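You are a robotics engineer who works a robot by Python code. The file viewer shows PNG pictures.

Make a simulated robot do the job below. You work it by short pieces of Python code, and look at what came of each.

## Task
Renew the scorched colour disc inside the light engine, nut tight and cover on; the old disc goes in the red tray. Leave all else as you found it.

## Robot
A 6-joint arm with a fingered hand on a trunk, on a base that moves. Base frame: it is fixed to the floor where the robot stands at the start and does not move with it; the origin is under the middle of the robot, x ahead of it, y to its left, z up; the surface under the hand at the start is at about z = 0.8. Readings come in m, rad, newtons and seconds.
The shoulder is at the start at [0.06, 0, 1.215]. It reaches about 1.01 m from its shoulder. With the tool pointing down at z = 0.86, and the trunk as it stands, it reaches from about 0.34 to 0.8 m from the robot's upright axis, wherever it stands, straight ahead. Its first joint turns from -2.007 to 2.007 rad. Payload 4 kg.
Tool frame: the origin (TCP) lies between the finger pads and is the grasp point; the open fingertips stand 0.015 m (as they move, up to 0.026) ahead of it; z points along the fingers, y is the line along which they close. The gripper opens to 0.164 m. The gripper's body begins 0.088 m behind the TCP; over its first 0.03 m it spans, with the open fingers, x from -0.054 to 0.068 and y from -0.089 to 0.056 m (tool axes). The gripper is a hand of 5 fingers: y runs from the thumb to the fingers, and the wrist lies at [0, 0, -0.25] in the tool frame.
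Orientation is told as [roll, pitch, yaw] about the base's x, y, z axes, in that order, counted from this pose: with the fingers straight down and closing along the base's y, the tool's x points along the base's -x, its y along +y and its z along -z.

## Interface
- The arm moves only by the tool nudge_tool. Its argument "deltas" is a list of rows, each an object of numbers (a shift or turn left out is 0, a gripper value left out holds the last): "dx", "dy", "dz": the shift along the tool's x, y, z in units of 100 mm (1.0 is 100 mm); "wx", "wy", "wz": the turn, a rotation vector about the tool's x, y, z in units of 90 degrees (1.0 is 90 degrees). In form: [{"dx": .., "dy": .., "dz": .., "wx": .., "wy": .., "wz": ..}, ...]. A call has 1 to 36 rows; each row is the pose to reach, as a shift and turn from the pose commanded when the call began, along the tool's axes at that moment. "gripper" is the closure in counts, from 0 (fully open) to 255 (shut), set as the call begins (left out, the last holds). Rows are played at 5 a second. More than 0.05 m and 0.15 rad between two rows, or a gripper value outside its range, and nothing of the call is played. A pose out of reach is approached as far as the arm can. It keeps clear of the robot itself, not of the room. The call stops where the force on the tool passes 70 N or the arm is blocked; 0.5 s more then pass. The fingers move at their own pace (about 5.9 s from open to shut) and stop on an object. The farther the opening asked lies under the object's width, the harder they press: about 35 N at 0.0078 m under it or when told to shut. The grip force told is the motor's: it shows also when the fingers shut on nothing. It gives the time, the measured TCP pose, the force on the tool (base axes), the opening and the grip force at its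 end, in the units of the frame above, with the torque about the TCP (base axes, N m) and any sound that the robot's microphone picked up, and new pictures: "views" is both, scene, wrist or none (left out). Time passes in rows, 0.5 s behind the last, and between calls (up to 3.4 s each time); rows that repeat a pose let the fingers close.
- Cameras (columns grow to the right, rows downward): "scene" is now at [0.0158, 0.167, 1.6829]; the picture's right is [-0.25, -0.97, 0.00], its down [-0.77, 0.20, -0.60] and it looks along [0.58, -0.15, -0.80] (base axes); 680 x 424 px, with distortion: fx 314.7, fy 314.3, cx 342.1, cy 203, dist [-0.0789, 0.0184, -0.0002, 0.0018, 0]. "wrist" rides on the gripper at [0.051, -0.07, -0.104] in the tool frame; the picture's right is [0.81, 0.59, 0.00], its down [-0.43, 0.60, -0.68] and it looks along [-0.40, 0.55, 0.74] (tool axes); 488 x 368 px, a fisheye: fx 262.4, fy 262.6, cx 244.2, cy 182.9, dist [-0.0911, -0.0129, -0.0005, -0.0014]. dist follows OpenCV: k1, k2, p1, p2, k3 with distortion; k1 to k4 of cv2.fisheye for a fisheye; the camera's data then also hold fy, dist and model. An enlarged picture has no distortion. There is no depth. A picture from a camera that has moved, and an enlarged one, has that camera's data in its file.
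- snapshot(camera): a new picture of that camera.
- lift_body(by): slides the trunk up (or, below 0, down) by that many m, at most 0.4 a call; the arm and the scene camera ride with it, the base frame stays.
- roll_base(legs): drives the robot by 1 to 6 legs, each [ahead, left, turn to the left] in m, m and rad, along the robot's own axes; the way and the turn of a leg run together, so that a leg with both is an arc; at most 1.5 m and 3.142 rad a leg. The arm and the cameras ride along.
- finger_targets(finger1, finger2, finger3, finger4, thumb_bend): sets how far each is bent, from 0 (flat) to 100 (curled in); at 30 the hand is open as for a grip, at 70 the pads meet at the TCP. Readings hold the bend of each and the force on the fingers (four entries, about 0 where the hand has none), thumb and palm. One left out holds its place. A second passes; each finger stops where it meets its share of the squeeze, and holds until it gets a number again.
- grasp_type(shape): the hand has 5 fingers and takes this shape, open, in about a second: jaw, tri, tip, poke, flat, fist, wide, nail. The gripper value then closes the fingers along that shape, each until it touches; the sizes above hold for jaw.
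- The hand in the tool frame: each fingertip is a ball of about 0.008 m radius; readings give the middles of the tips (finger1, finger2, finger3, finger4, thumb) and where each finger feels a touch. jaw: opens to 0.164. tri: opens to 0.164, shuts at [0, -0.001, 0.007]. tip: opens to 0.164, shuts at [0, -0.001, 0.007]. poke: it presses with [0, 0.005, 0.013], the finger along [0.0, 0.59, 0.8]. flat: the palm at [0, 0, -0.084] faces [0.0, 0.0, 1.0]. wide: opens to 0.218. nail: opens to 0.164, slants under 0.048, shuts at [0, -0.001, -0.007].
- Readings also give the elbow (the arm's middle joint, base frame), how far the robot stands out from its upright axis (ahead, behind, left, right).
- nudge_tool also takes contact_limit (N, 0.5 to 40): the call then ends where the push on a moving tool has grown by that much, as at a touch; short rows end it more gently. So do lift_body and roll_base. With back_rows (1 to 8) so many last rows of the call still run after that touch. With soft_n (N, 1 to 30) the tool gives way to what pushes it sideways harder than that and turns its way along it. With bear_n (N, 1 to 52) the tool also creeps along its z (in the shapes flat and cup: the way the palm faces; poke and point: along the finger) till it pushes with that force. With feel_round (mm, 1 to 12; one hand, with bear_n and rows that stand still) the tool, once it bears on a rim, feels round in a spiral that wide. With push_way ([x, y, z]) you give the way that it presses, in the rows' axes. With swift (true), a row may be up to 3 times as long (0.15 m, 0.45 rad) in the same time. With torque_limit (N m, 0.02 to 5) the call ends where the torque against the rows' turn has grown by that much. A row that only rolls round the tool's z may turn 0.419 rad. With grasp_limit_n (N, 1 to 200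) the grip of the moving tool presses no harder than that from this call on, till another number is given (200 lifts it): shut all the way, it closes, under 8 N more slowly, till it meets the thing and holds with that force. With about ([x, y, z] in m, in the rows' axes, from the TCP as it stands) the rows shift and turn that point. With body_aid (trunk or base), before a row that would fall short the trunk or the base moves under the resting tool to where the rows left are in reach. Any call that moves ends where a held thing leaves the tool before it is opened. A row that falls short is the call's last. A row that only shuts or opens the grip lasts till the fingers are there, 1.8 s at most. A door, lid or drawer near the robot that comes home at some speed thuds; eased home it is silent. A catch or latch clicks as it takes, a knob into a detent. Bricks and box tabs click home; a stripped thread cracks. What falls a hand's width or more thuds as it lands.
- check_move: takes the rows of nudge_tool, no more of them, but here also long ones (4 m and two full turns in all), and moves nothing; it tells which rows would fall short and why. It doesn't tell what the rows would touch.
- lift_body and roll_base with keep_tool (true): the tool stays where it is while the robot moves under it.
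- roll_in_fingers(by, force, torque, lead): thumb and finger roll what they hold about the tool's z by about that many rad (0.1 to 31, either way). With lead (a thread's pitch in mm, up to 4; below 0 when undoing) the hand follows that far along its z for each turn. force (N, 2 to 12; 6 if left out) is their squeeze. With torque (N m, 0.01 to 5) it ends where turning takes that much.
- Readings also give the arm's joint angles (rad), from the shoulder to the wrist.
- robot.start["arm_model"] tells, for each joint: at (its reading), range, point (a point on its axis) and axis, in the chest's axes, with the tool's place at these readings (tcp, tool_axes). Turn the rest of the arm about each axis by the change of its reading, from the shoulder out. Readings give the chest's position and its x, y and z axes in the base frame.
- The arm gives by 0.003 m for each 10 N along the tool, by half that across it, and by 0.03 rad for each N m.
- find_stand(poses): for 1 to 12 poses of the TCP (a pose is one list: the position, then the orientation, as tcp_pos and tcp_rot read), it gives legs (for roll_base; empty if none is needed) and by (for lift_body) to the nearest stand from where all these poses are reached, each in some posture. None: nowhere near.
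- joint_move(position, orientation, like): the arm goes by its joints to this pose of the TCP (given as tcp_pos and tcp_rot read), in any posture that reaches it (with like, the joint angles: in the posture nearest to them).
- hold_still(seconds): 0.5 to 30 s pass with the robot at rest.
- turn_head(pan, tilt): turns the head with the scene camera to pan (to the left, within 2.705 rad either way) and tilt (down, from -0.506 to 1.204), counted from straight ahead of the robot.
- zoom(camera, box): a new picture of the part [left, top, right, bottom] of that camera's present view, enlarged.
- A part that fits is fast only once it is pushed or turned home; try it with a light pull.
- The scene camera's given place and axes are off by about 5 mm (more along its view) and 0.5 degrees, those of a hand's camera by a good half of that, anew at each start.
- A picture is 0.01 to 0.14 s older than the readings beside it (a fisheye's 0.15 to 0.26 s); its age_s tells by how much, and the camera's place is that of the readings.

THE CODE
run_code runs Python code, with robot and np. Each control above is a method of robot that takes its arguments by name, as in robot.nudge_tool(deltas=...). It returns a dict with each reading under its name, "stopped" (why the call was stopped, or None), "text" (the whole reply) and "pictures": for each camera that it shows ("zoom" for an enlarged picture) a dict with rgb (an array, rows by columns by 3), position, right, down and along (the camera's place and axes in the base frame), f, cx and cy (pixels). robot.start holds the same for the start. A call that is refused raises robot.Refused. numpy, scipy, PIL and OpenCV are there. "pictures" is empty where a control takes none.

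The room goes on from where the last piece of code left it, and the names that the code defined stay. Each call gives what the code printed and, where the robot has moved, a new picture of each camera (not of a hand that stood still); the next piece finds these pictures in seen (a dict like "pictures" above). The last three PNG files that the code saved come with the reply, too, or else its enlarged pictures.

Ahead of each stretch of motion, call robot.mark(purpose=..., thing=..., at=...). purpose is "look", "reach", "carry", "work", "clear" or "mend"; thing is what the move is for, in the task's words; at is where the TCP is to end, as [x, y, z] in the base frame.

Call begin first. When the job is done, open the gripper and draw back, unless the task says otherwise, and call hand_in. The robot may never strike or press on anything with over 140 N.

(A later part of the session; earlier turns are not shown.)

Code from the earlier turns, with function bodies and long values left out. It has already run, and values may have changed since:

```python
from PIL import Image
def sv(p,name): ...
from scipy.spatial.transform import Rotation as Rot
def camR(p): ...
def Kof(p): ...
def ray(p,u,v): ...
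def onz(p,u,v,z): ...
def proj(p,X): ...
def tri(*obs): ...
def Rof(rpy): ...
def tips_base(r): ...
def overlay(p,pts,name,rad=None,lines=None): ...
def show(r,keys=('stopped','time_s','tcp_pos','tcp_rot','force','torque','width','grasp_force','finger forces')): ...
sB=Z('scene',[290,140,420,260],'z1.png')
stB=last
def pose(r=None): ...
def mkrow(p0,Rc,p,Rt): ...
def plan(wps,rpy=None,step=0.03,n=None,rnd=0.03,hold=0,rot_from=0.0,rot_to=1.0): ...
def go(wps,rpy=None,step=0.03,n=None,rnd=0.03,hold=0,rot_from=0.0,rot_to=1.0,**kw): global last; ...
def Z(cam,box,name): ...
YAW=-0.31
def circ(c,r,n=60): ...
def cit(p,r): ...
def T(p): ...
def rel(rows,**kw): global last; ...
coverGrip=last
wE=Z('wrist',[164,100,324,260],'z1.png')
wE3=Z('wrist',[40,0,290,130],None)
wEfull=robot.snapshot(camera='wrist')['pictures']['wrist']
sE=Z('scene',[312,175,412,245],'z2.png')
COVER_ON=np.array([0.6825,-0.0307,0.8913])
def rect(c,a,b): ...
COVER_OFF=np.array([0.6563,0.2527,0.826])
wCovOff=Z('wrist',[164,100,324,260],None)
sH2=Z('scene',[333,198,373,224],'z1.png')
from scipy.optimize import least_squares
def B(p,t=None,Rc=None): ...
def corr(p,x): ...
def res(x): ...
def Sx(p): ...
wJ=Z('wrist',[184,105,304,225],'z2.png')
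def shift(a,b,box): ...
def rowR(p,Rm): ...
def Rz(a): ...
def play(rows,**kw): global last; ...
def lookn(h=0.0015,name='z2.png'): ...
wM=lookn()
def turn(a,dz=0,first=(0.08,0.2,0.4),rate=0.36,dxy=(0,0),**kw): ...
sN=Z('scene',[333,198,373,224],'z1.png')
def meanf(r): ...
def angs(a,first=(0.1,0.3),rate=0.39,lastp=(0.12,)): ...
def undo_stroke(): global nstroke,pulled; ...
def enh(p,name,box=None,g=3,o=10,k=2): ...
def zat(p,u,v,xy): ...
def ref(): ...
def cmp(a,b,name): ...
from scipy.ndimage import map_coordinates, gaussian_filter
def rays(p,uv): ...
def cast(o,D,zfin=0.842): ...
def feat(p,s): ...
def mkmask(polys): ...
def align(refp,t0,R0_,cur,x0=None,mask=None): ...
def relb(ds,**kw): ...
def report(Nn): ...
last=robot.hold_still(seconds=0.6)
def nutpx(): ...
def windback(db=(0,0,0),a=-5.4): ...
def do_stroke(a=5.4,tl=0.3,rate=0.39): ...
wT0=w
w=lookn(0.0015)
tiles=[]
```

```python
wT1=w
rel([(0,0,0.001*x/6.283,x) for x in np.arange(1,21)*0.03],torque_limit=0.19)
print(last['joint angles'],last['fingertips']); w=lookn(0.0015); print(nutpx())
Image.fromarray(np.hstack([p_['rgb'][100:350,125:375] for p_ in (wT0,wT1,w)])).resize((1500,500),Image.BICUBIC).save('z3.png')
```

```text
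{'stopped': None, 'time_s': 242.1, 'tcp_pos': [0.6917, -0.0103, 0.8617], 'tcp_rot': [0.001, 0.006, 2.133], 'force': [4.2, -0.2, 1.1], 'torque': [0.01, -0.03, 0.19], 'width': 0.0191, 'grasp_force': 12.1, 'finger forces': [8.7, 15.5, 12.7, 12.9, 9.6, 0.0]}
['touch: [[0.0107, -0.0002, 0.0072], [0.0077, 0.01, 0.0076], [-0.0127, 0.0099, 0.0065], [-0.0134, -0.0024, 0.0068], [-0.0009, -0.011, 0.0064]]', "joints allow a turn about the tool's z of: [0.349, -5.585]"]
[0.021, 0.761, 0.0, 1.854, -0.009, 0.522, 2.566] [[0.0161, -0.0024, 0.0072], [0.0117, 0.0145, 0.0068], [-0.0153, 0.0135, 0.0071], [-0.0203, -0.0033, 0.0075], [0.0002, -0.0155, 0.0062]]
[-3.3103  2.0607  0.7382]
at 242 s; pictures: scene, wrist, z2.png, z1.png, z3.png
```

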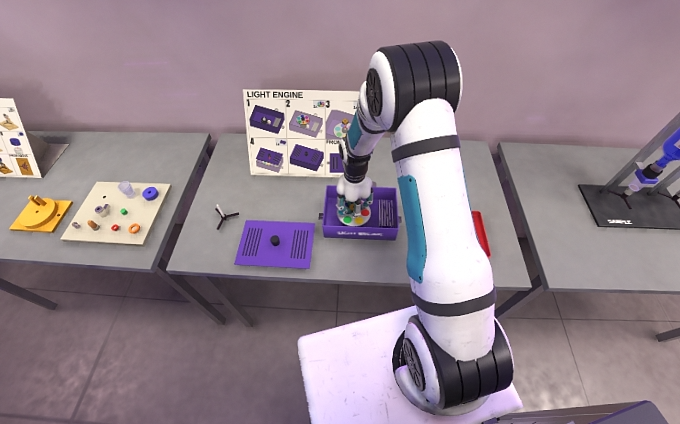

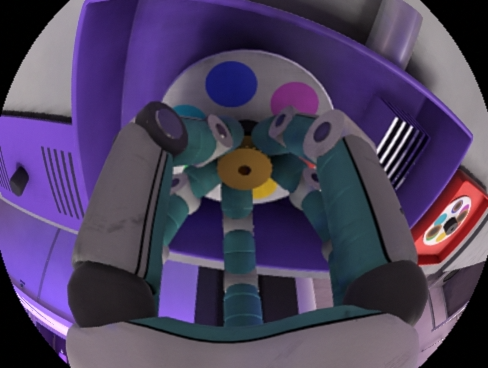

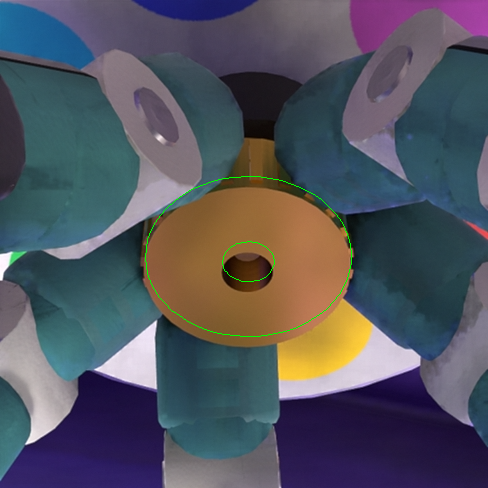

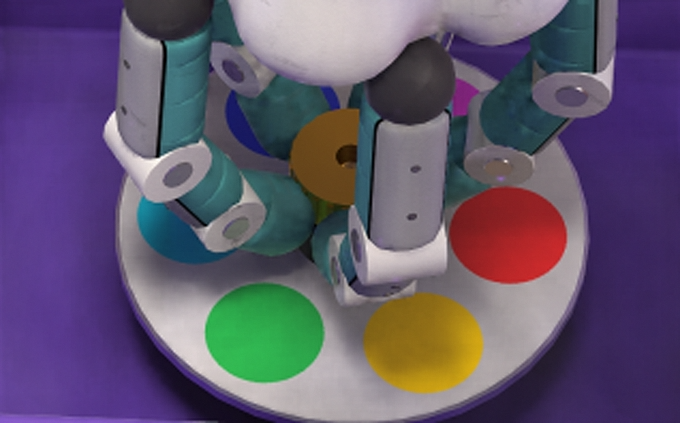

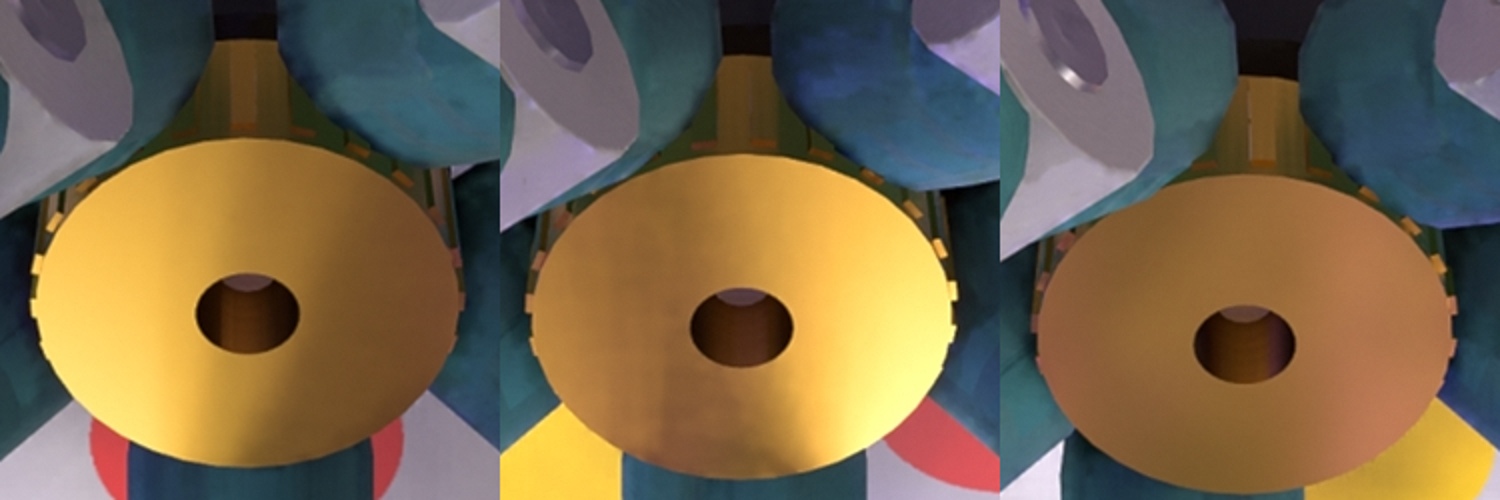

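```python
windback((0,0,0),a=-1.55)
def rib():
    return Z('wrist',[214,128,276,190],None)
r0=rib(); y0=last['joint angles'][6]; lookn(0.0015); s0=Z('scene',[333,198,373,224],'z1.png'); print(shift(sN,s0,(325,132,375,172)),shift(sH2,s0,(325,135,375,175)))
rel([(0,0,0)]*4,gripper=255,grasp_limit_n=22); print(last['fingertips'])
r1=rib(); y1=last['joint angles'][6]
rel([(0,0,0,x) for x in list(np.arange(1,9)*0.0125)+[0.1]],torque_limit=0.42); print(last['fingertips'])
r2=rib(); y2=last['joint angles'][6]; print(y0,y1,y2)
Image.fromarray(np.hstack([np.clip(p_['rgb']*1.5,0,255).astype(np.uint8) for p_ in (r0,r1,r2)])).save('z3.png')
```

```text
{'stopped': None, 'time_s': 245.1, 'tcp_pos': [0.6893, -0.0104, 0.8612], 'tcp_rot': [0.002, -0.001, -2.604], 'force': [0.0, 0.9, 0.1], 'torque': [-0.01, 0.01, -0.02], 'width': 0.0394, 'grasp_force': 0.1, 'finger forces': [0.1, 0.0, 0.0, 0.0, 0.0, 0.1]}
["joints allow a turn about the tool's z of: [1.92, -4.014]"]
[0.2514 2.3086 0.942 ] [0.1539 0.3829 0.9821]
{'stopped': None, 'time_s': 247.1, 'tcp_pos': [0.6893, -0.0106, 0.8616], 'tcp_rot': [0.002, -0.002, -2.61], 'force': [1.4, -0.7, 0.4], 'torque': [0.01, 0.01, -0.01], 'width': 0.0226, 'grasp_force': 18.3, 'finger forces': [17.1, 17.2, 18.1, 16.9, 18.1, 0.0]}
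['mean force: [0.2, -0.26, 0.07]', 'touch: [[0.0139, -0.0046, 0.0061], [0.0068, 0.0101, 0.0063], [-0.0077, 0.0101, 0.006], [-0.0123, -0.0055, 0.0059], [-0.0009, -0.0138, 0.0059]]', "joints allow a turn about the tool's z of: [1.92, -4.014]"]
[[0.0171, -0.0058, 0.0056], [0.0095, 0.0141, 0.007], [-0.0092, 0.0139, 0.0058], [-0.0169, -0.004, 0.0063], [-0.0001, -0.0187, 0.006]]
{'stopped': None, 'time_s': 249.0, 'tcp_pos': [0.689, -0.0107, 0.8615], 'tcp_rot': [0.002, -0.005, -2.702], 'force': [-1.6, -2.6, -0.1], 'torque': [-0.01, 0.01, 0.19], 'width': 0.0228, 'grasp_force': 21.8, 'finger forces': [21.4, 21.9, 19.6, 20.8, 20.9, 0.0]}
['touch: [[0.0129, -0.0035, 0.0058], [0.0077, 0.0094, 0.0067], [-0.0064, 0.01, 0.0059], [-0.0131, -0.0039, 0.0065], [-0.0002, -0.014, 0.0057]]', "joints allow a turn about the tool's z of: [1.745, -4.014]"]
[[0.0173, -0.0066, 0.0053], [0.01, 0.013, 0.0068], [-0.0087, 0.0142, 0.0059], [-0.0177, -0.0038, 0.0059], [-0.0001, -0.0187, 0.006]]
1.016 1.021 1.117
at 249 s; pictures: scene, wrist, z2.png, z1.png, z3.png
```

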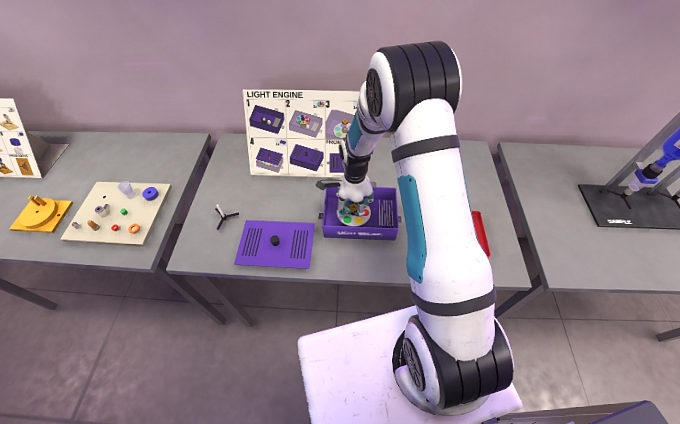

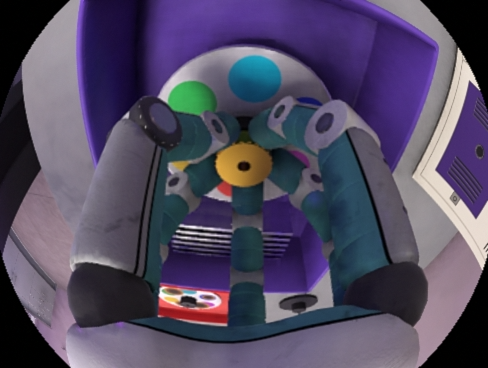

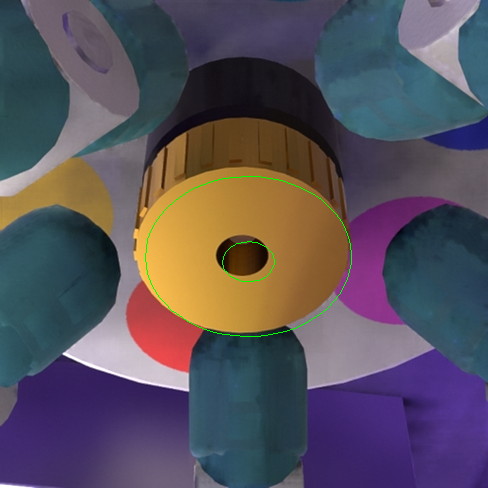

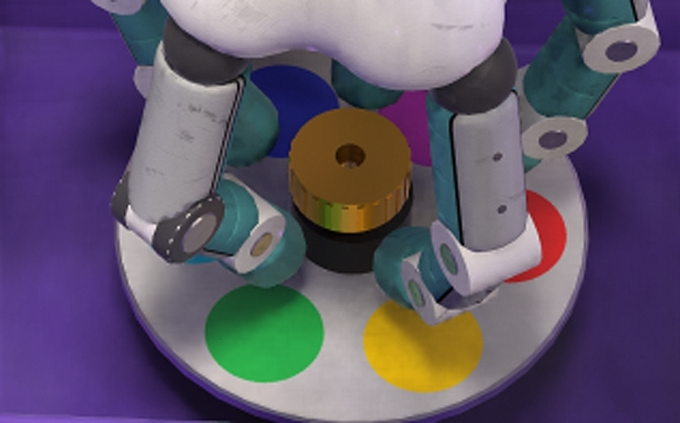

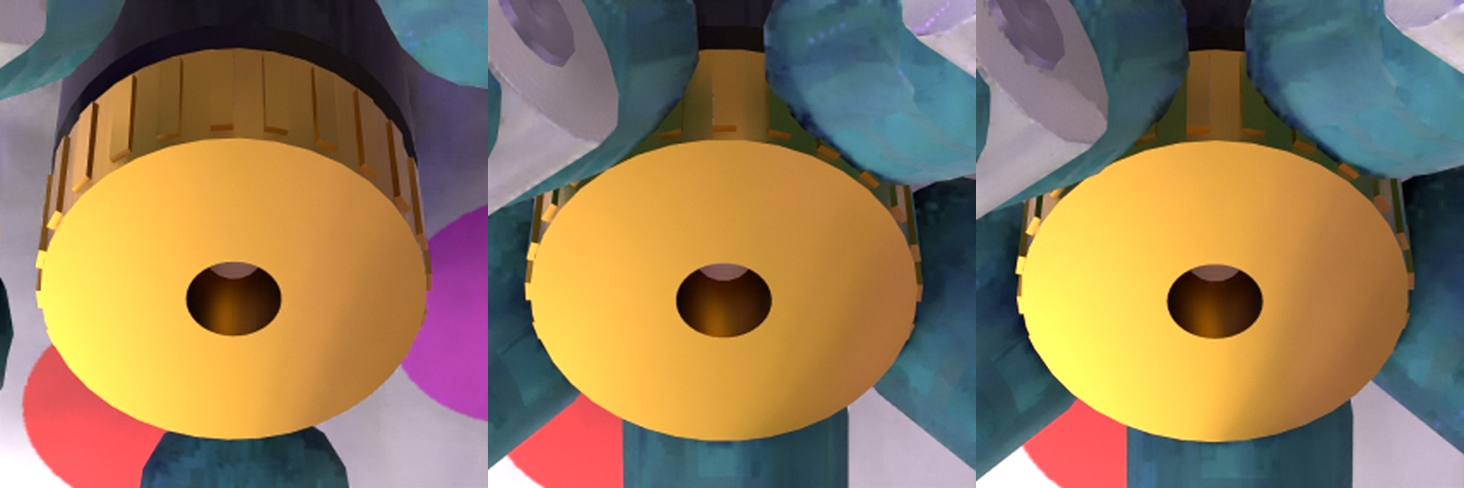

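```python
rel([(0,0,0,x) for x in list(np.arange(1,13)*0.0125)+[0.15]*2],torque_limit=0.26); print(last['fingertips'])
r3=rib(); y3=last['joint angles'][6]; print(y1,y2,y3)
Image.fromarray(np.hstack([np.clip(p_['rgb']*1.5,0,255).astype(np.uint8) for p_ in (r1,r2,r3)])).save('z3.png')
```

```text
{'stopped': None, 'time_s': 253.5, 'tcp_pos': [0.6899, -0.0114, 0.8613], 'tcp_rot': [0.002, 0.001, -2.846], 'force': [-1.0, -5.8, 0.2], 'torque': [0.01, -0.03, 0.34], 'width': 0.0239, 'grasp_force': 22.4, 'finger forces': [20.6, 18.6, 15.2, 24.5, 26.8, 0.1]}
['mean force: [-0.4, -5.91, -0.05]', 'touch: [[0.0126, -0.0027, 0.0062], [0.0057, 0.0083, 0.0059], [-0.0064, 0.009, 0.0061], [-0.0136, -0.0041, 0.0057], [0.0006, -0.0151, 0.0058]]', "joints allow a turn about the tool's z of: [1.745, -4.189]"]
[[0.0181, -0.0043, 0.0056], [0.0088, 0.014, 0.0059], [-0.0077, 0.014, 0.0054], [-0.0177, -0.0038, 0.0059], [0.0002, -0.0198, 0.0058]]
1.021 1.117 1.258
at 253 s; pictures: scene, wrist, z3.png
```

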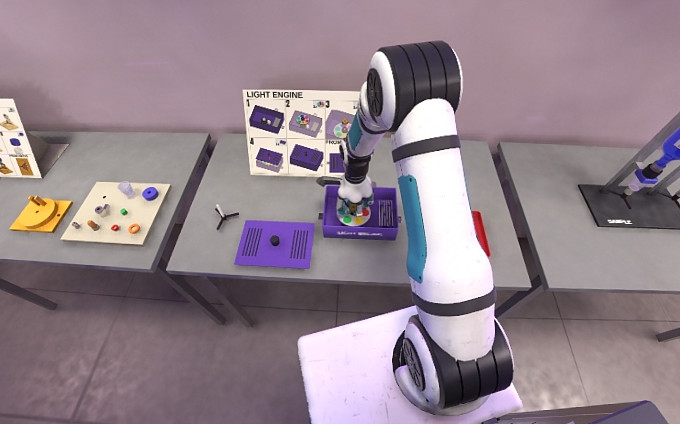

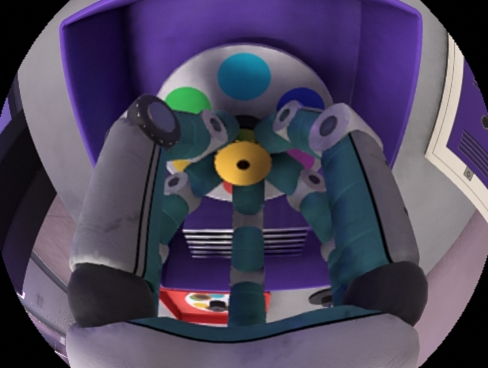

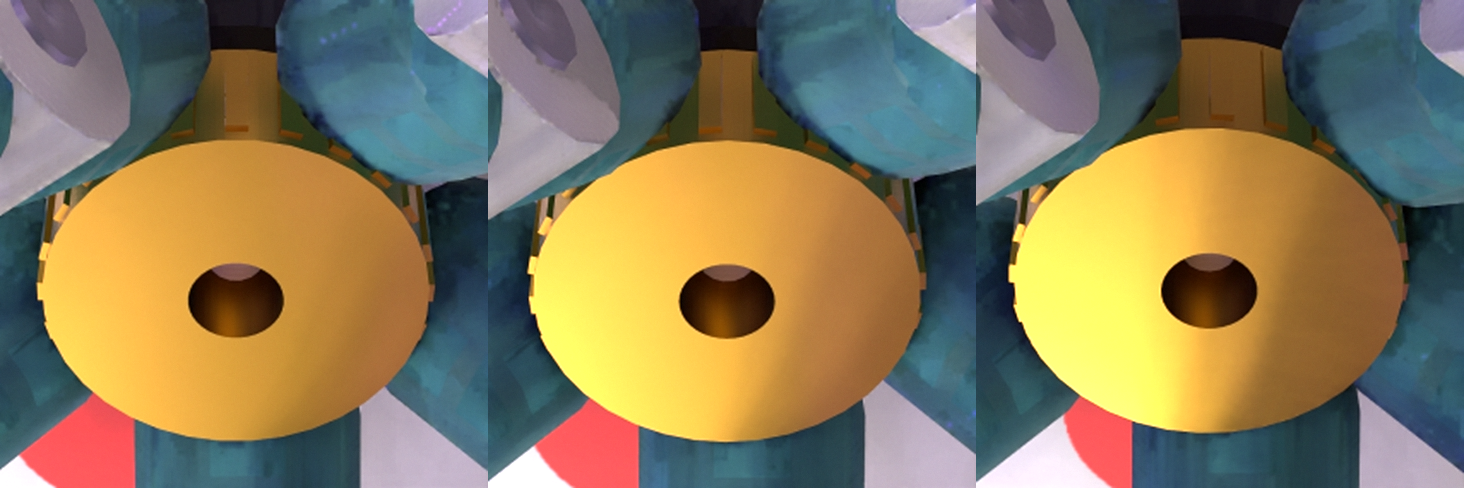

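```python
robot.mark(purpose='clear',thing='nut',at=[0.689,-0.011,0.92])
rel([(0,0,0)],gripper=175)
x,y=COVER_OFF[:2]; x=0.6555; y=0.2525
robot.mark(purpose='reach',thing='cover knob',at=[x,y,0.8265])
p0=pose()[0]
rows=plan([[p0[0],p0[1],0.93],[x,y,0.93],[x,y,0.858]],None,step=0.037,rnd=0.035)
da=-(YAW-last['tcp_rot'][2]); print(da); N=len(rows)
for i,r_ in enumerate(rows):
    t=np.clip((i+1-2)/(N-4),0,1); r_['wz']=float(da*(0.5*t+0.5*(3*t*t-2*t**3))/(np.pi/2)); r_['wx']=r_['wy']=0
play(rows+[rows[-1]])
wZ=Z('wrist',[164,70,324,230],'z2.png'); overlay(T(wZ),[],'z2.png',None,[circ([0,0,0.03],0.0127)]); enh(wZ,'z3.png',(150,130,350,330),3,15,3)
wZ2=Z('wrist',[0,0,200,140],'z1.png')
```

```text
{'stopped': None, 'time_s': 255.4, 'tcp_pos': [0.6893, -0.0111, 0.8617], 'tcp_rot': [0.002, 0.001, -2.846], 'force': [0.1, 0.1, 0.5], 'torque': [0.01, -0.02, 0.01], 'width': 0.0502, 'grasp_force': 0.0, 'finger forces': [0.0, 0.1, 0.1, 0.0, 0.0, 0.0]}
['mean force: [0.21, -1.44, -0.07]', "joints allow a turn about the tool's z of: [1.745, -4.189]"]
-2.536
Traceback (most recent call last):
  File "code65", line 11, in <module>
    play(rows+[rows[-1]])
    ~~~~^^^^^^^^^^^^^^^^^
  File "code27", line 8, in play
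    last=robot.nudge_tool(deltas=rows,**kw); show(last)
Refused: row 3 steps farther than a row can; nothing moved
at 255 s; pictures: scene, wrist
```

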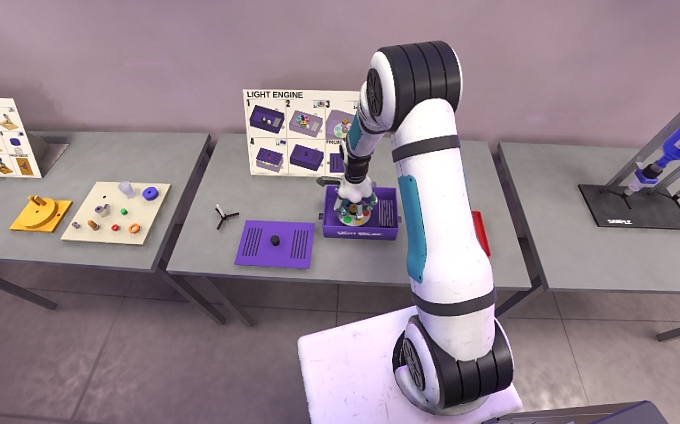

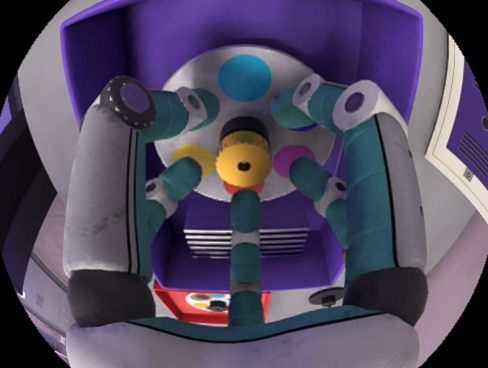

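```python
sFin=Z('scene',[333,198,373,224],'z4.png')
go([[p0[0],p0[1],0.925],[x,y,0.925],[x,y,0.858]],[0,0,YAW],step=0.037,rnd=0.035,hold=1)
wZ=Z('wrist',[164,70,324,230],'z2.png'); overlay(T(wZ),[],'z2.png',None,[circ([0,0,0.03],0.0127)]); enh(wZ,'z3.png',(150,130,350,330),3,15,3)
```

```text
{'stopped': None, 'time_s': 261.1, 'tcp_pos': [0.6589, 0.2532, 0.857], 'tcp_rot': [-0.005, 0.003, -0.328], 'force': [0.2, 0.1, 0.6], 'torque': [0.01, 0.01, 0.01], 'width': 0.0508, 'grasp_force': 0.0, 'finger forces': [0.1, 0.0, 0.0, 0.0, 0.0, 0.1]}
["joints allow a turn about the tool's z of: [3.665, -2.269]"]
at 261 s; pictures: scene, wrist, z4.png, z2.png, z3.png
```

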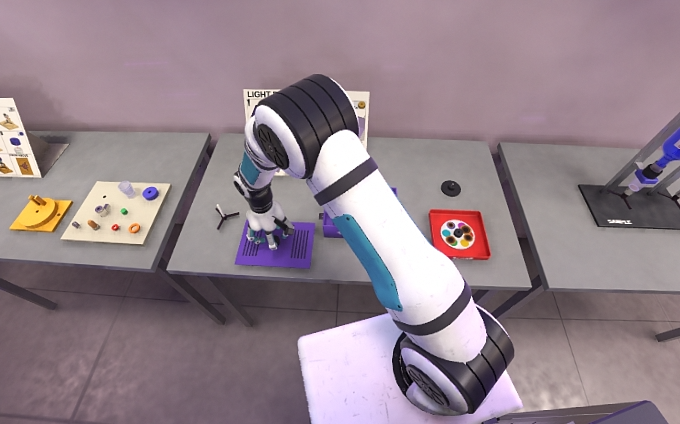

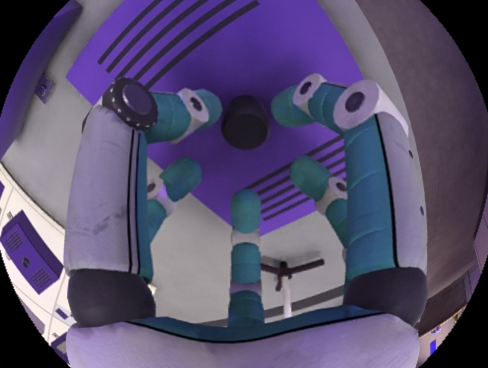

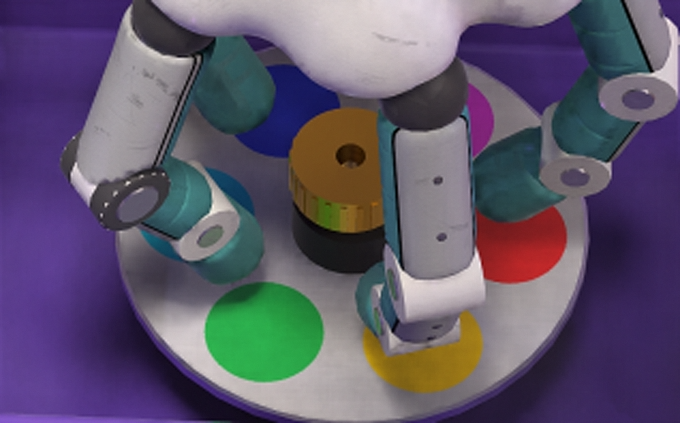

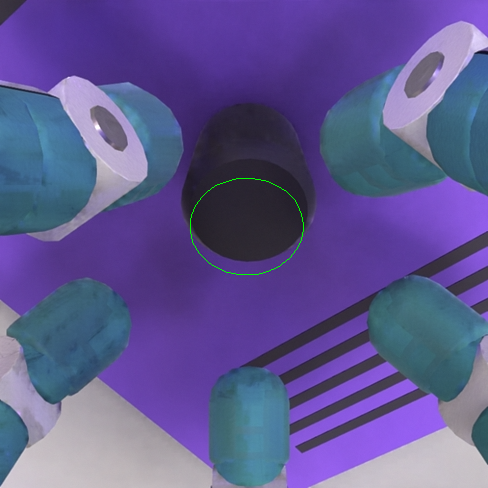

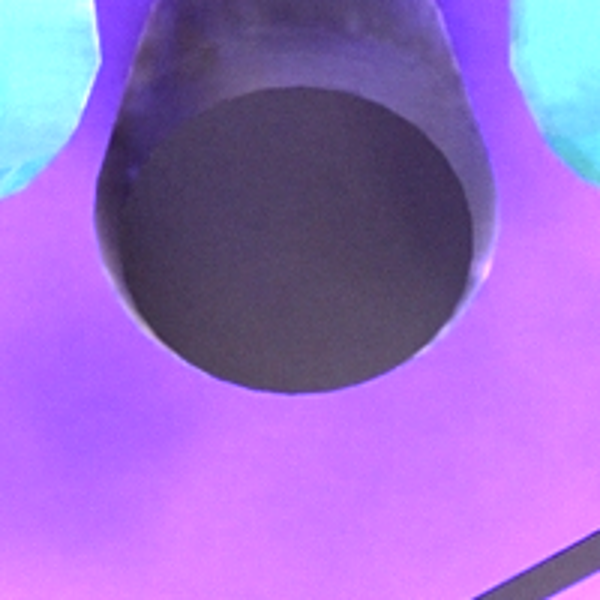

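```python
h=0.029; a,b=onz(T(wZ),248.7,158.7,h),onz(T(wZ),248.7,261.3,h); c=(a+b)/2; K2=pose()[0]+pose()[1]@c; print(c,np.linalg.norm(a-b),K2)
go([[K2[0]+0.0003,K2[1]+0.0003,0.845],[K2[0]+0.0003,K2[1]+0.0003,0.8265]],[-0.001,0,-0.312],step=0.011,contact_limit=4,hold=1)
wZ3=Z('wrist',[164,100,324,260],None); cmp(wCovOff,wZ3,'z1.png')
rel([(0,0,0)]*5,gripper=255,grasp_limit_n=25); print(last['fingertips'])
wZ4=Z('wrist',[40,0,290,130],None); cmp(wE3,wZ4,'z2.png'); cmp(wE,Z('wrist',[164,100,324,260],None),'z3.png')
```

```text
[ 0.0032 -0.0036  0.029 ] 0.02579601569242024 [0.6546 0.2507 0.828 ]
{'stopped': None, 'time_s': 263.0, 'tcp_pos': [0.6568, 0.2516, 0.8277], 'tcp_rot': [-0.001, -0.002, -0.308], 'force': [0.1, -0.4, 0.1], 'torque': [0.01, -0.04, 0.01], 'width': 0.0508, 'grasp_force': 0.1, 'finger forces': [0.0, 0.1, 0.0, 0.0, 0.0, 0.0]}
["joints allow a turn about the tool's z of: [3.665, -2.094]"]
{'stopped': None, 'time_s': 266.2, 'tcp_pos': [0.6567, 0.2515, 0.8278], 'tcp_rot': [-0.001, -0.002, -0.308], 'force': [-0.1, 0.3, 0.1], 'torque': [0.0, 0.01, 0.0], 'width': 0.019, 'grasp_force': 25.4, 'finger forces': [21.8, 25.2, 20.7, 23.7, 24.2, 0.1]}
['mean force: [-0.05, -0.03, -0.01]', 'touch: [[0.0128, -0.0042, 0.0059], [0.0082, 0.0103, 0.0071], [-0.0068, 0.0098, 0.0061], [-0.0114, -0.0035, 0.0065], [0.0006, -0.0134, 0.0058]]', "joints allow a turn about the tool's z of: [3.665, -2.094]"]
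[[0.0173, -0.0051, 0.0065], [0.0097, 0.0135, 0.0066], [-0.0091, 0.0136, 0.006], [-0.0164, -0.0046, 0.0065], [-0.0001, -0.0173, 0.0065]]
at 266 s; pictures: scene, wrist, z1.png, z2.png, z3.png
```

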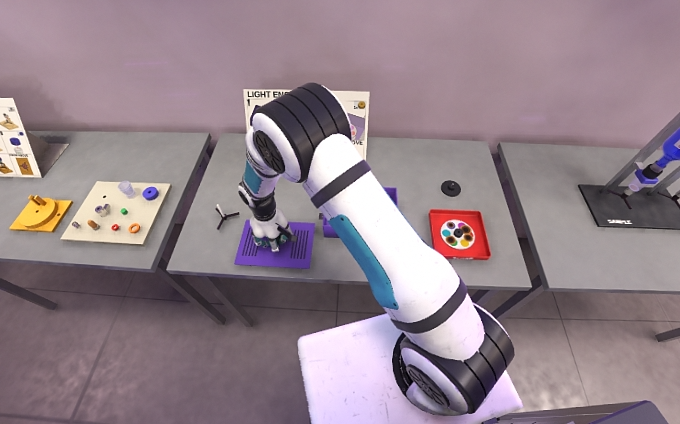

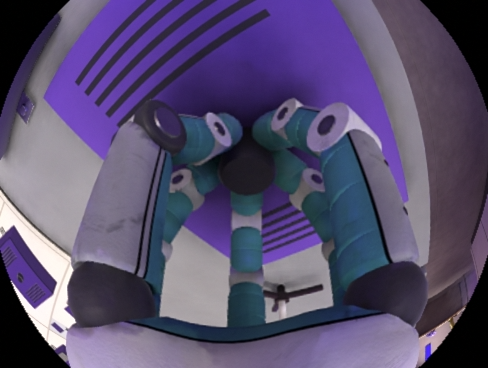

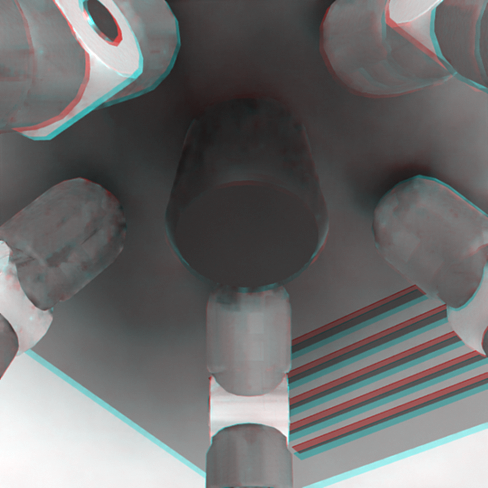

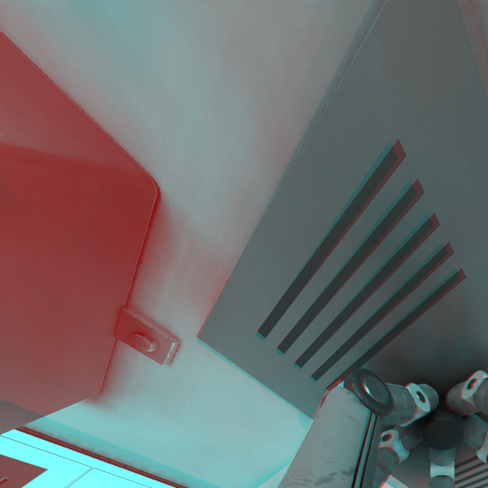

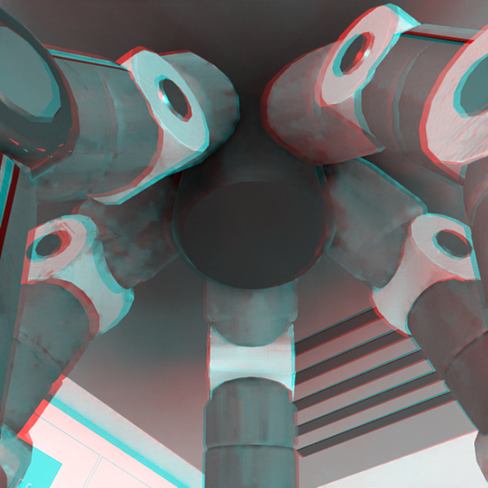

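```python
robot.mark(purpose='carry',thing='cover',at=COVER_ON.tolist())
p0=pose()[0]; x,y=COVER_ON[:2]+[0.0003,-0.0006]
go([[p0[0],p0[1],0.94],[x,y,0.94],[x,y,0.904]],[-0.001,0,YAW],step=0.037,rnd=0.03,hold=2)
sC1=Z('scene',[312,175,412,245],'z1.png'); cmp(sE,sC1,'z2.png'); wC1=robot.snapshot(camera='wrist')['pictures']['wrist']; cmp(wEfull,wC1,'z3.png')
def covrep(s):
    for nm,bx in [('tabL',(72,222,103,275)),('text',(190,335,462,372)),('slotsL',(132,90,240,265)),('slotsR',(430,190,535,275))]: print(nm,shift(sE,s,bx))
covrep(sC1)
```

```text
{'stopped': None, 'time_s': 270.5, 'tcp_pos': [0.6811, -0.0334, 0.9017], 'tcp_rot': [-0.001, -0.002, -0.308], 'force': [0.8, 0.2, -2.5], 'torque': [0.01, -0.01, 0.01], 'width': 0.0191, 'grasp_force': 24.9, 'finger forces': [22.6, 25.2, 20.5, 25.0, 26.7, 0.0]}
['mean force: [0.17, 0.19, -2.98]', 'touch: [[0.0125, -0.0044, 0.0061], [0.0082, 0.0106, 0.0082], [-0.007, 0.0094, 0.0049], [-0.0111, -0.0039, 0.0067], [0.0008, -0.0127, 0.0062]]', "joints allow a turn about the tool's z of: [4.363, -1.571]"]
tabL [-0.1241  0.0362  0.9861]
text [0.0332 0.0388 0.9983]
slotsL [  2.0926 -13.646    0.8432]
slotsR [ 4.0412 -7.7533  0.9472]
at 271 s; pictures: scene, wrist, z1.png, z2.png, z3.png
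```

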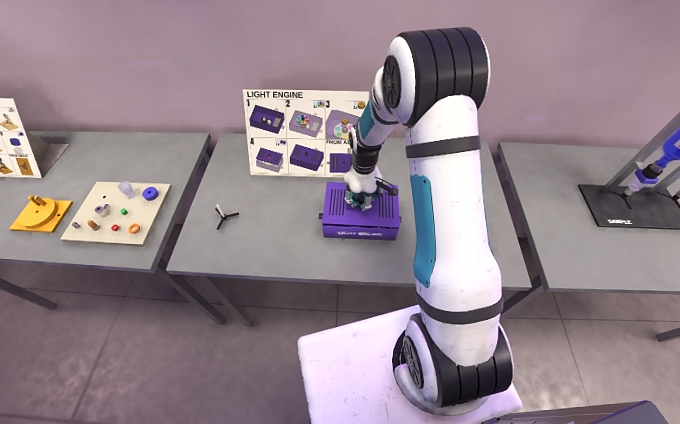

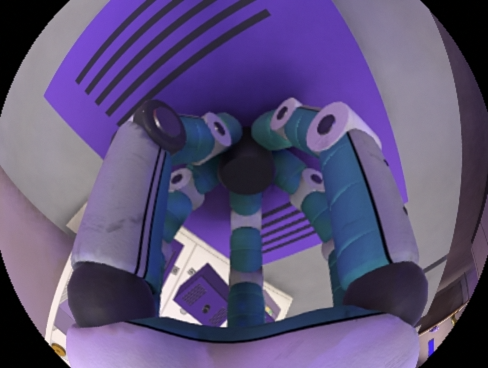

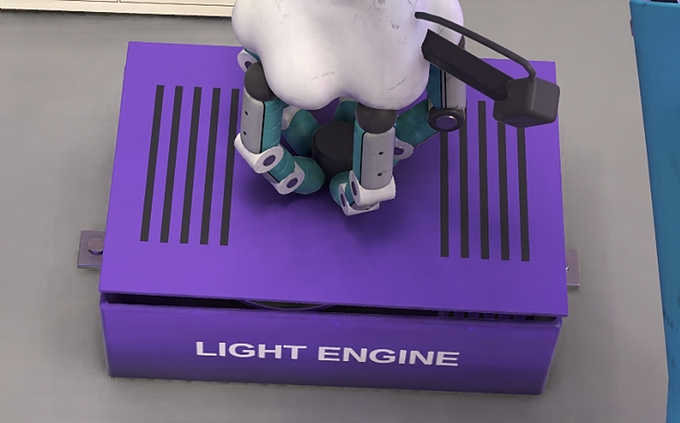

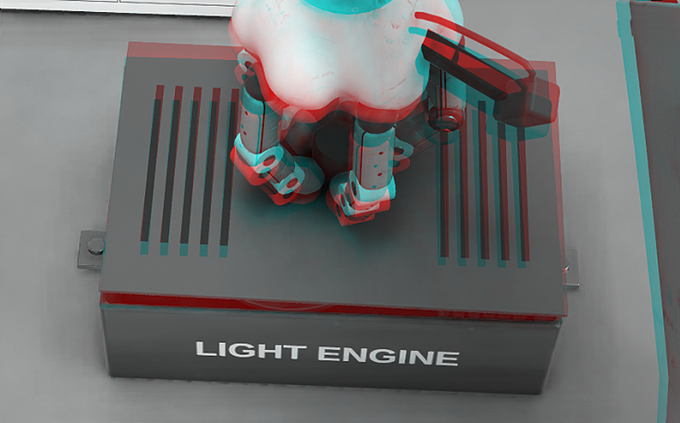

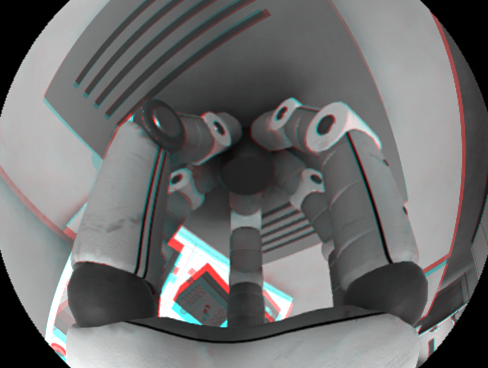

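```python
def alignplane(refp,cur,mask,z,c0,free,x0=np.zeros(6),scales=(3,1.5,0.9)):
    x=np.array(x0,float)
    for s in scales:
        A=feat(refp,s); Bm=feat(cur,s); gy,gx=np.gradient(A); g=np.hypot(gx,gy); v,u=np.nonzero(mask&(g>np.percentile(g[mask],70))); u,v=u[::2],v[::2]
        X=np.array([onz(refp,a_,b_,z) for a_,b_ in zip(u,v)]); a=A[v,u]
        def f(y):
            xx=x.copy(); xx[free]=y; q=proj(refp,(X-c0)@Rot.from_rotvec(xx[3:]).as_matrix().T+c0+xx[:3]); return map_coordinates(Bm,[q[:,1],q[:,0]],order=1,mode='nearest')-a
        def jac(y):
            f0=f(y); return np.array([(f(y+e)-f0)/np.abs(e).sum() for e in np.diag(np.array([5e-5]*3+[3e-4]*3)[free])]).T
        r=least_squares(f,x[free],jac=jac,loss='cauchy',f_scale=0.03,x_scale=np.array([1e-3]*3+[5e-3]*3)[free]); x[free]=r.x
    return x,np.median(np.abs(r.fun))/np.median(np.abs(a))
mW=mkmask([[(60,85),(135,6),(285,6),(270,35),(150,90),(110,125)],[(266,228),(290,208),(302,240),(266,256)]])
xh,q=alignplane(T(wEfull),wC1,mW,0.0184,np.array([0,0,0.0184]),[0,1,2,3,4,5]); print('in hand',xh*1000,q)
mS=np.zeros(sE['rgb'].shape[:2],bool); mS[88:268,130:226]=1; mS[175:280,430:537]=1
c0=np.array([0.6825,-0.0307,0.873])
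for dz in (0.0095,0.0105,0.0115):
    xs_,q=alignplane(Sx(sE),sC1,mS,0.873,c0,[0,1,5],[0,-0.0015,dz,0,0,-0.02]); print(dz,xs_*1000,q)
xs_,q=alignplane(Sx(sE),sC1,mS,0.873,c0,[0,1,2,3,4,5],xs_,scales=(1.2,0.9)); print(xs_*1000,q)
print(last['joint angles'],coverGrip['joint angles'])
```

```text
in hand [ 1.0422  0.4093 -0.2551 -3.4954 -0.4496 21.1843] 0.11813467747824458
0.0095 [ -0.09    -1.1437   9.5      0.       0.     -14.3374] 0.20303055809608825
0.0105 [ -0.7715  -0.9822  10.5      0.       0.     -15.0551] 0.1388252015311997
0.0115 [ -1.5096  -0.7646  11.5      0.       0.     -16.2118] 0.1174755661082351
[ -1.601   -0.774   11.3588   4.0633  -5.7943 -15.9164] 0.10254181219118981
[0.066, 0.656, 0.0, 1.908, 0.0, 0.574, -1.33] [0.063, 0.684, 0.0, 1.895, 0.0, 0.562, -1.321]
at 271 s; pictures: none, as the robot has not moved
```

```python
d=Rof([0,0,YAW]).T@np.array([0.0013,0.0007,0])
rel([(d[0]*.7,d[1]*.7,0.002,-0.012),(d[0],d[1],0.004,-0.017),(d[0],d[1],0.0045,-0.017)],contact_limit=4)
sC2=Z('scene',[312,175,412,245],'z1.png'); covrep(sC2)
xs_,q=alignplane(Sx(sE),sC2,mS,0.873,c0,[0,1,5],[0,0,0.007,0,0,0]); print(xs_*1000,q)
xs_,q=alignplane(Sx(sE),sC2,mS,0.873,c0,[0,1,2,3,4,5],xs_,scales=(1.2,0.9)); print(xs_*1000,q)
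```

```text
{'stopped': None, 'time_s': 271.3, 'tcp_pos': [0.6843, -0.0311, 0.8981], 'tcp_rot': [0.001, 0.0, -0.3], 'force': [-0.3, 0.9, -3.2], 'torque': [0.02, -0.02, 0.01], 'width': 0.0193, 'grasp_force': 24.9, 'finger forces': [23.4, 25.1, 20.1, 25.1, 27.0, 0.0]}
['touch: [[0.0131, -0.0045, 0.0058], [0.0074, 0.0099, 0.0062], [-0.0072, 0.0104, 0.005], [-0.0108, -0.0038, 0.007], [0.0006, -0.0128, 0.0056]]', "joints allow a turn about the tool's z of: [4.363, -1.571]"]
tabL [-0.1449 -0.0033  0.9849]
text [-0.0415 -0.0242  0.9987]
slotsL [-0.6657 -9.3981  0.9105]
slotsR [ 1.1571 -8.9696  0.9814]
[ 1.3948 -0.1784  7.      0.      0.      3.0866] 0.12401864988616022
[ 0.4152  0.0589  7.8498  6.8679 -5.6584  2.5082] 0.09986310800227392
at 271 s; pictures: scene, wrist, z1.png
```

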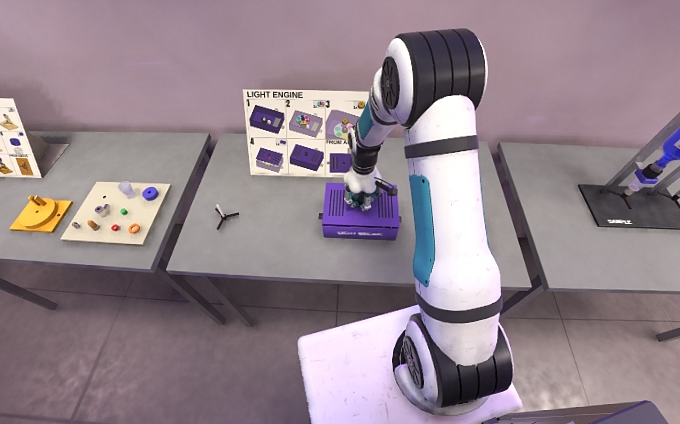

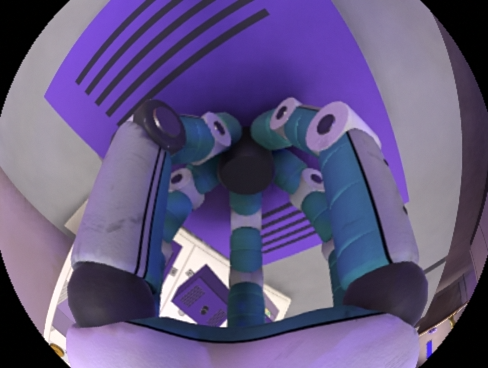

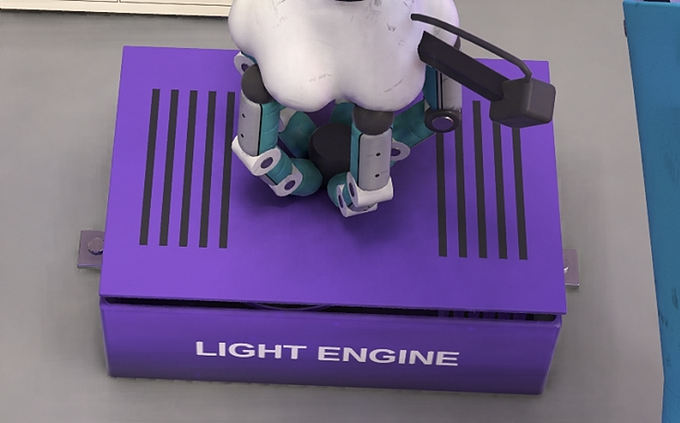

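```python
robot.mark(purpose='work',thing='cover',at=COVER_ON.tolist())
d=Rof([0,0,YAW]).T@np.array([-0.0003,0,0])
rel([(d[0],d[1],z,0.001) for z in np.arange(0.0015,0.0145,0.0012)],contact_limit=14)
sC3=Z('scene',[312,175,412,245],'z1.png'); covrep(sC3); cmp(sE,sC3,'z2.png')
xs_,q=alignplane(Sx(sE),sC3,mS,0.873,c0,[0,1,2,3,4,5],scales=(1.5,0.9)); print(xs_*1000,q)
```

```text
{'stopped': None, 'time_s': 273.8, 'tcp_pos': [0.6833, -0.0303, 0.8894], 'tcp_rot': [-0.001, -0.005, -0.298], 'force': [-2.6, -0.1, 10.6], 'torque': [0.0, -0.02, 0.01], 'width': 0.0193, 'grasp_force': 25.3, 'finger forces': [24.8, 28.8, 20.3, 29.6, 27.8, 0.1]}
['touch: [[0.0132, -0.0053, 0.0059], [0.0079, 0.0103, 0.0078], [-0.0068, 0.0101, 0.0048], [-0.0124, -0.0039, 0.0078], [0.0008, -0.0134, 0.0061]]', "joints allow a turn about the tool's z of: [4.363, -1.571]"]
tabL [-0.232  -0.3879  0.9478]
text [-0.4476 -0.7075  0.9562]
slotsL [-0.889   2.2806  0.9568]
slotsR [-1.538   1.8136  0.9583]
[ 0.2433  0.5217 -2.1668  0.5683 -3.6107  2.0379] 0.09643128734358256
at 274 s; pictures: scene, wrist, z1.png, z2.png
```

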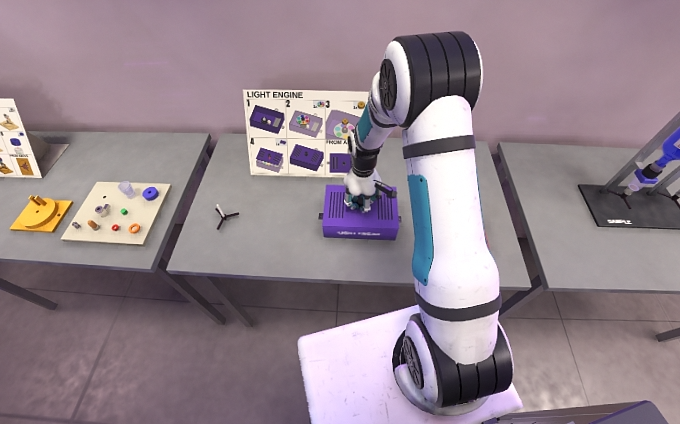

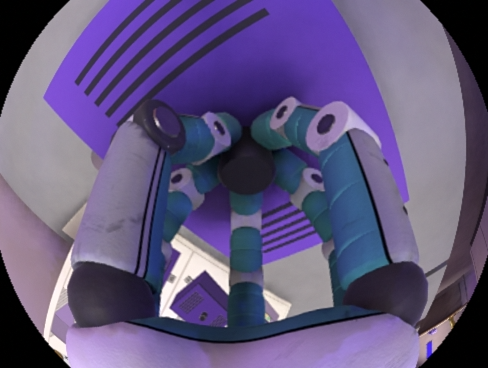

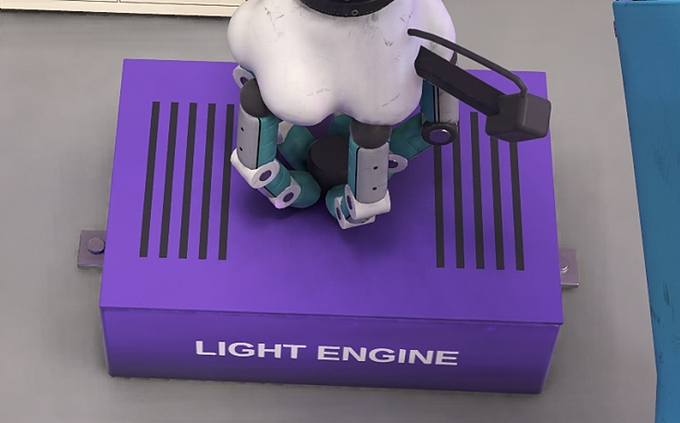

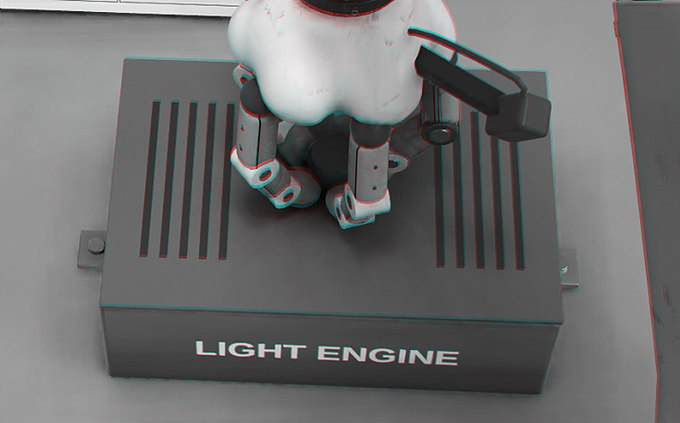

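```python
robot.mark(purpose='clear',thing='cover',at=[0.60,-0.15,1.0])
rel([(0,0,-0.001),(0,0,-0.002),(0,0,-0.003)],gripper=170)
p0=pose()[0]
go([[p0[0],p0[1],0.97],[0.60,-0.15,1.0]],[0,0,0],step=0.03,rnd=0.04,gripper=0,n=14)
sEnd=Z('scene',[312,175,412,245],'z1.png'); covrep(sEnd)
xs_,q=alignplane(Sx(sE),sEnd,mS,0.873,c0,[0,1,2,3,4,5],scales=(1.5,0.9)); print(xs_*1000,q)
wEnd=Z('wrist',[130,60,350,280],'z2.png'); cmp(stB['pictures']['scene'],robot.snapshot(camera='scene')['pictures']['scene'],'z3.png')
```

```text
{'stopped': None, 'time_s': 274.9, 'tcp_pos': [0.6822, -0.0311, 0.8878], 'tcp_rot': [0.0, -0.003, -0.298], 'force': [0.0, 1.6, 2.3], 'torque': [0.01, 0.01, 0.0], 'width': 0.0374, 'grasp_force': 0.1, 'finger forces': [0.5, 0.9, 0.0, 0.6, 0.7, 0.0]}
['touch: [[0.0236, -0.0078, 0.0153], [0.0137, 0.0197, 0.0148], -, [-0.0213, -0.0065, 0.0153], [0.0021, -0.0284, 0.0148]]', "joints allow a turn about the tool's z of: [4.363, -1.571]"]
{'stopped': None, 'time_s': 278.1, 'tcp_pos': [0.6004, -0.1527, 1.0], 'tcp_rot': [0.01, 0.001, 0.002], 'force': [0.5, -0.3, 0.3], 'torque': [0.01, -0.01, 0.01], 'width': 0.1639, 'grasp_force': 0.0, 'finger forces': [0.0, 0.0, 0.0, 0.0, 0.1, 0.0]}
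["joints allow a turn about the tool's z of: [4.887, -1.047]"]
tabL [-0.9088 -0.1902  0.9417]
text [-1.2322 -0.551   0.9321]
slotsL [-1.8998  2.7887  0.9028]
slotsR [-2.2131  2.5267  0.8325]
[ 0.1857  0.9932 -1.9923 -0.1583 -3.7232  1.8631] 0.11317537643833062
at 278 s; pictures: scene, wrist, z1.png, z2.png, z3.png
```

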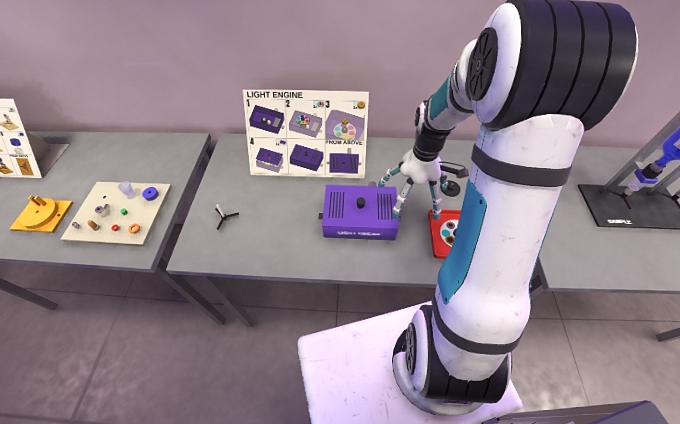

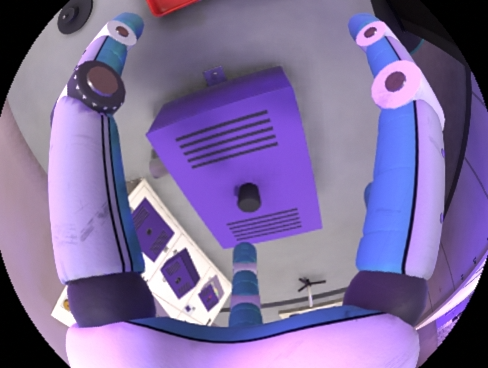

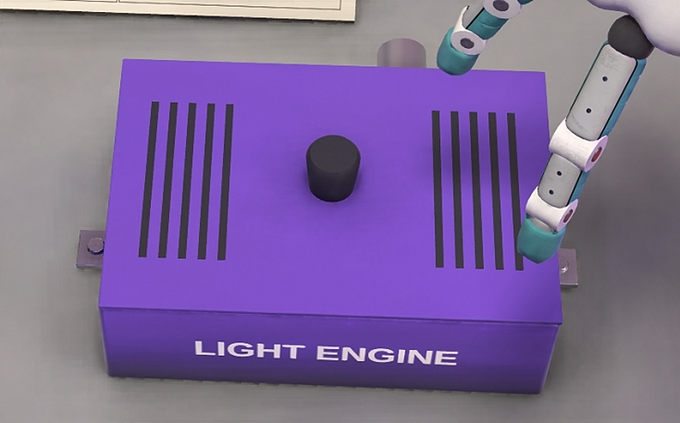

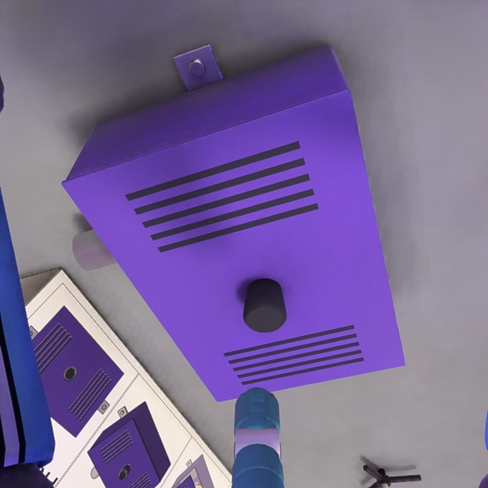

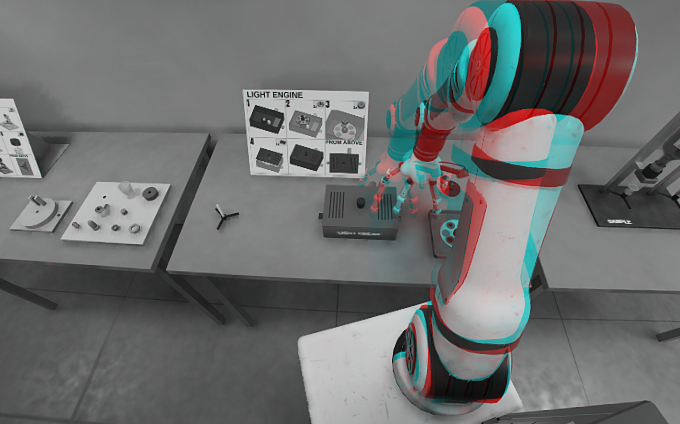

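```python
sB2=Z('scene',[290,140,420,260],None); cmp(sB,sB2,'z1.png')
for nm,bx in [('text',(275,318,440,342)),('slotsL',(240,175,312,282)),('knob',(338,195,384,245))]: print(nm,shift(sB,sB2,bx))
```

```text
text [-0.2308 -0.011   0.9783]
slotsL [-0.2135 -0.314   0.9396]
knob [-0.4103  0.1637  0.9407]
at 278 s; pictures: z1.png
```

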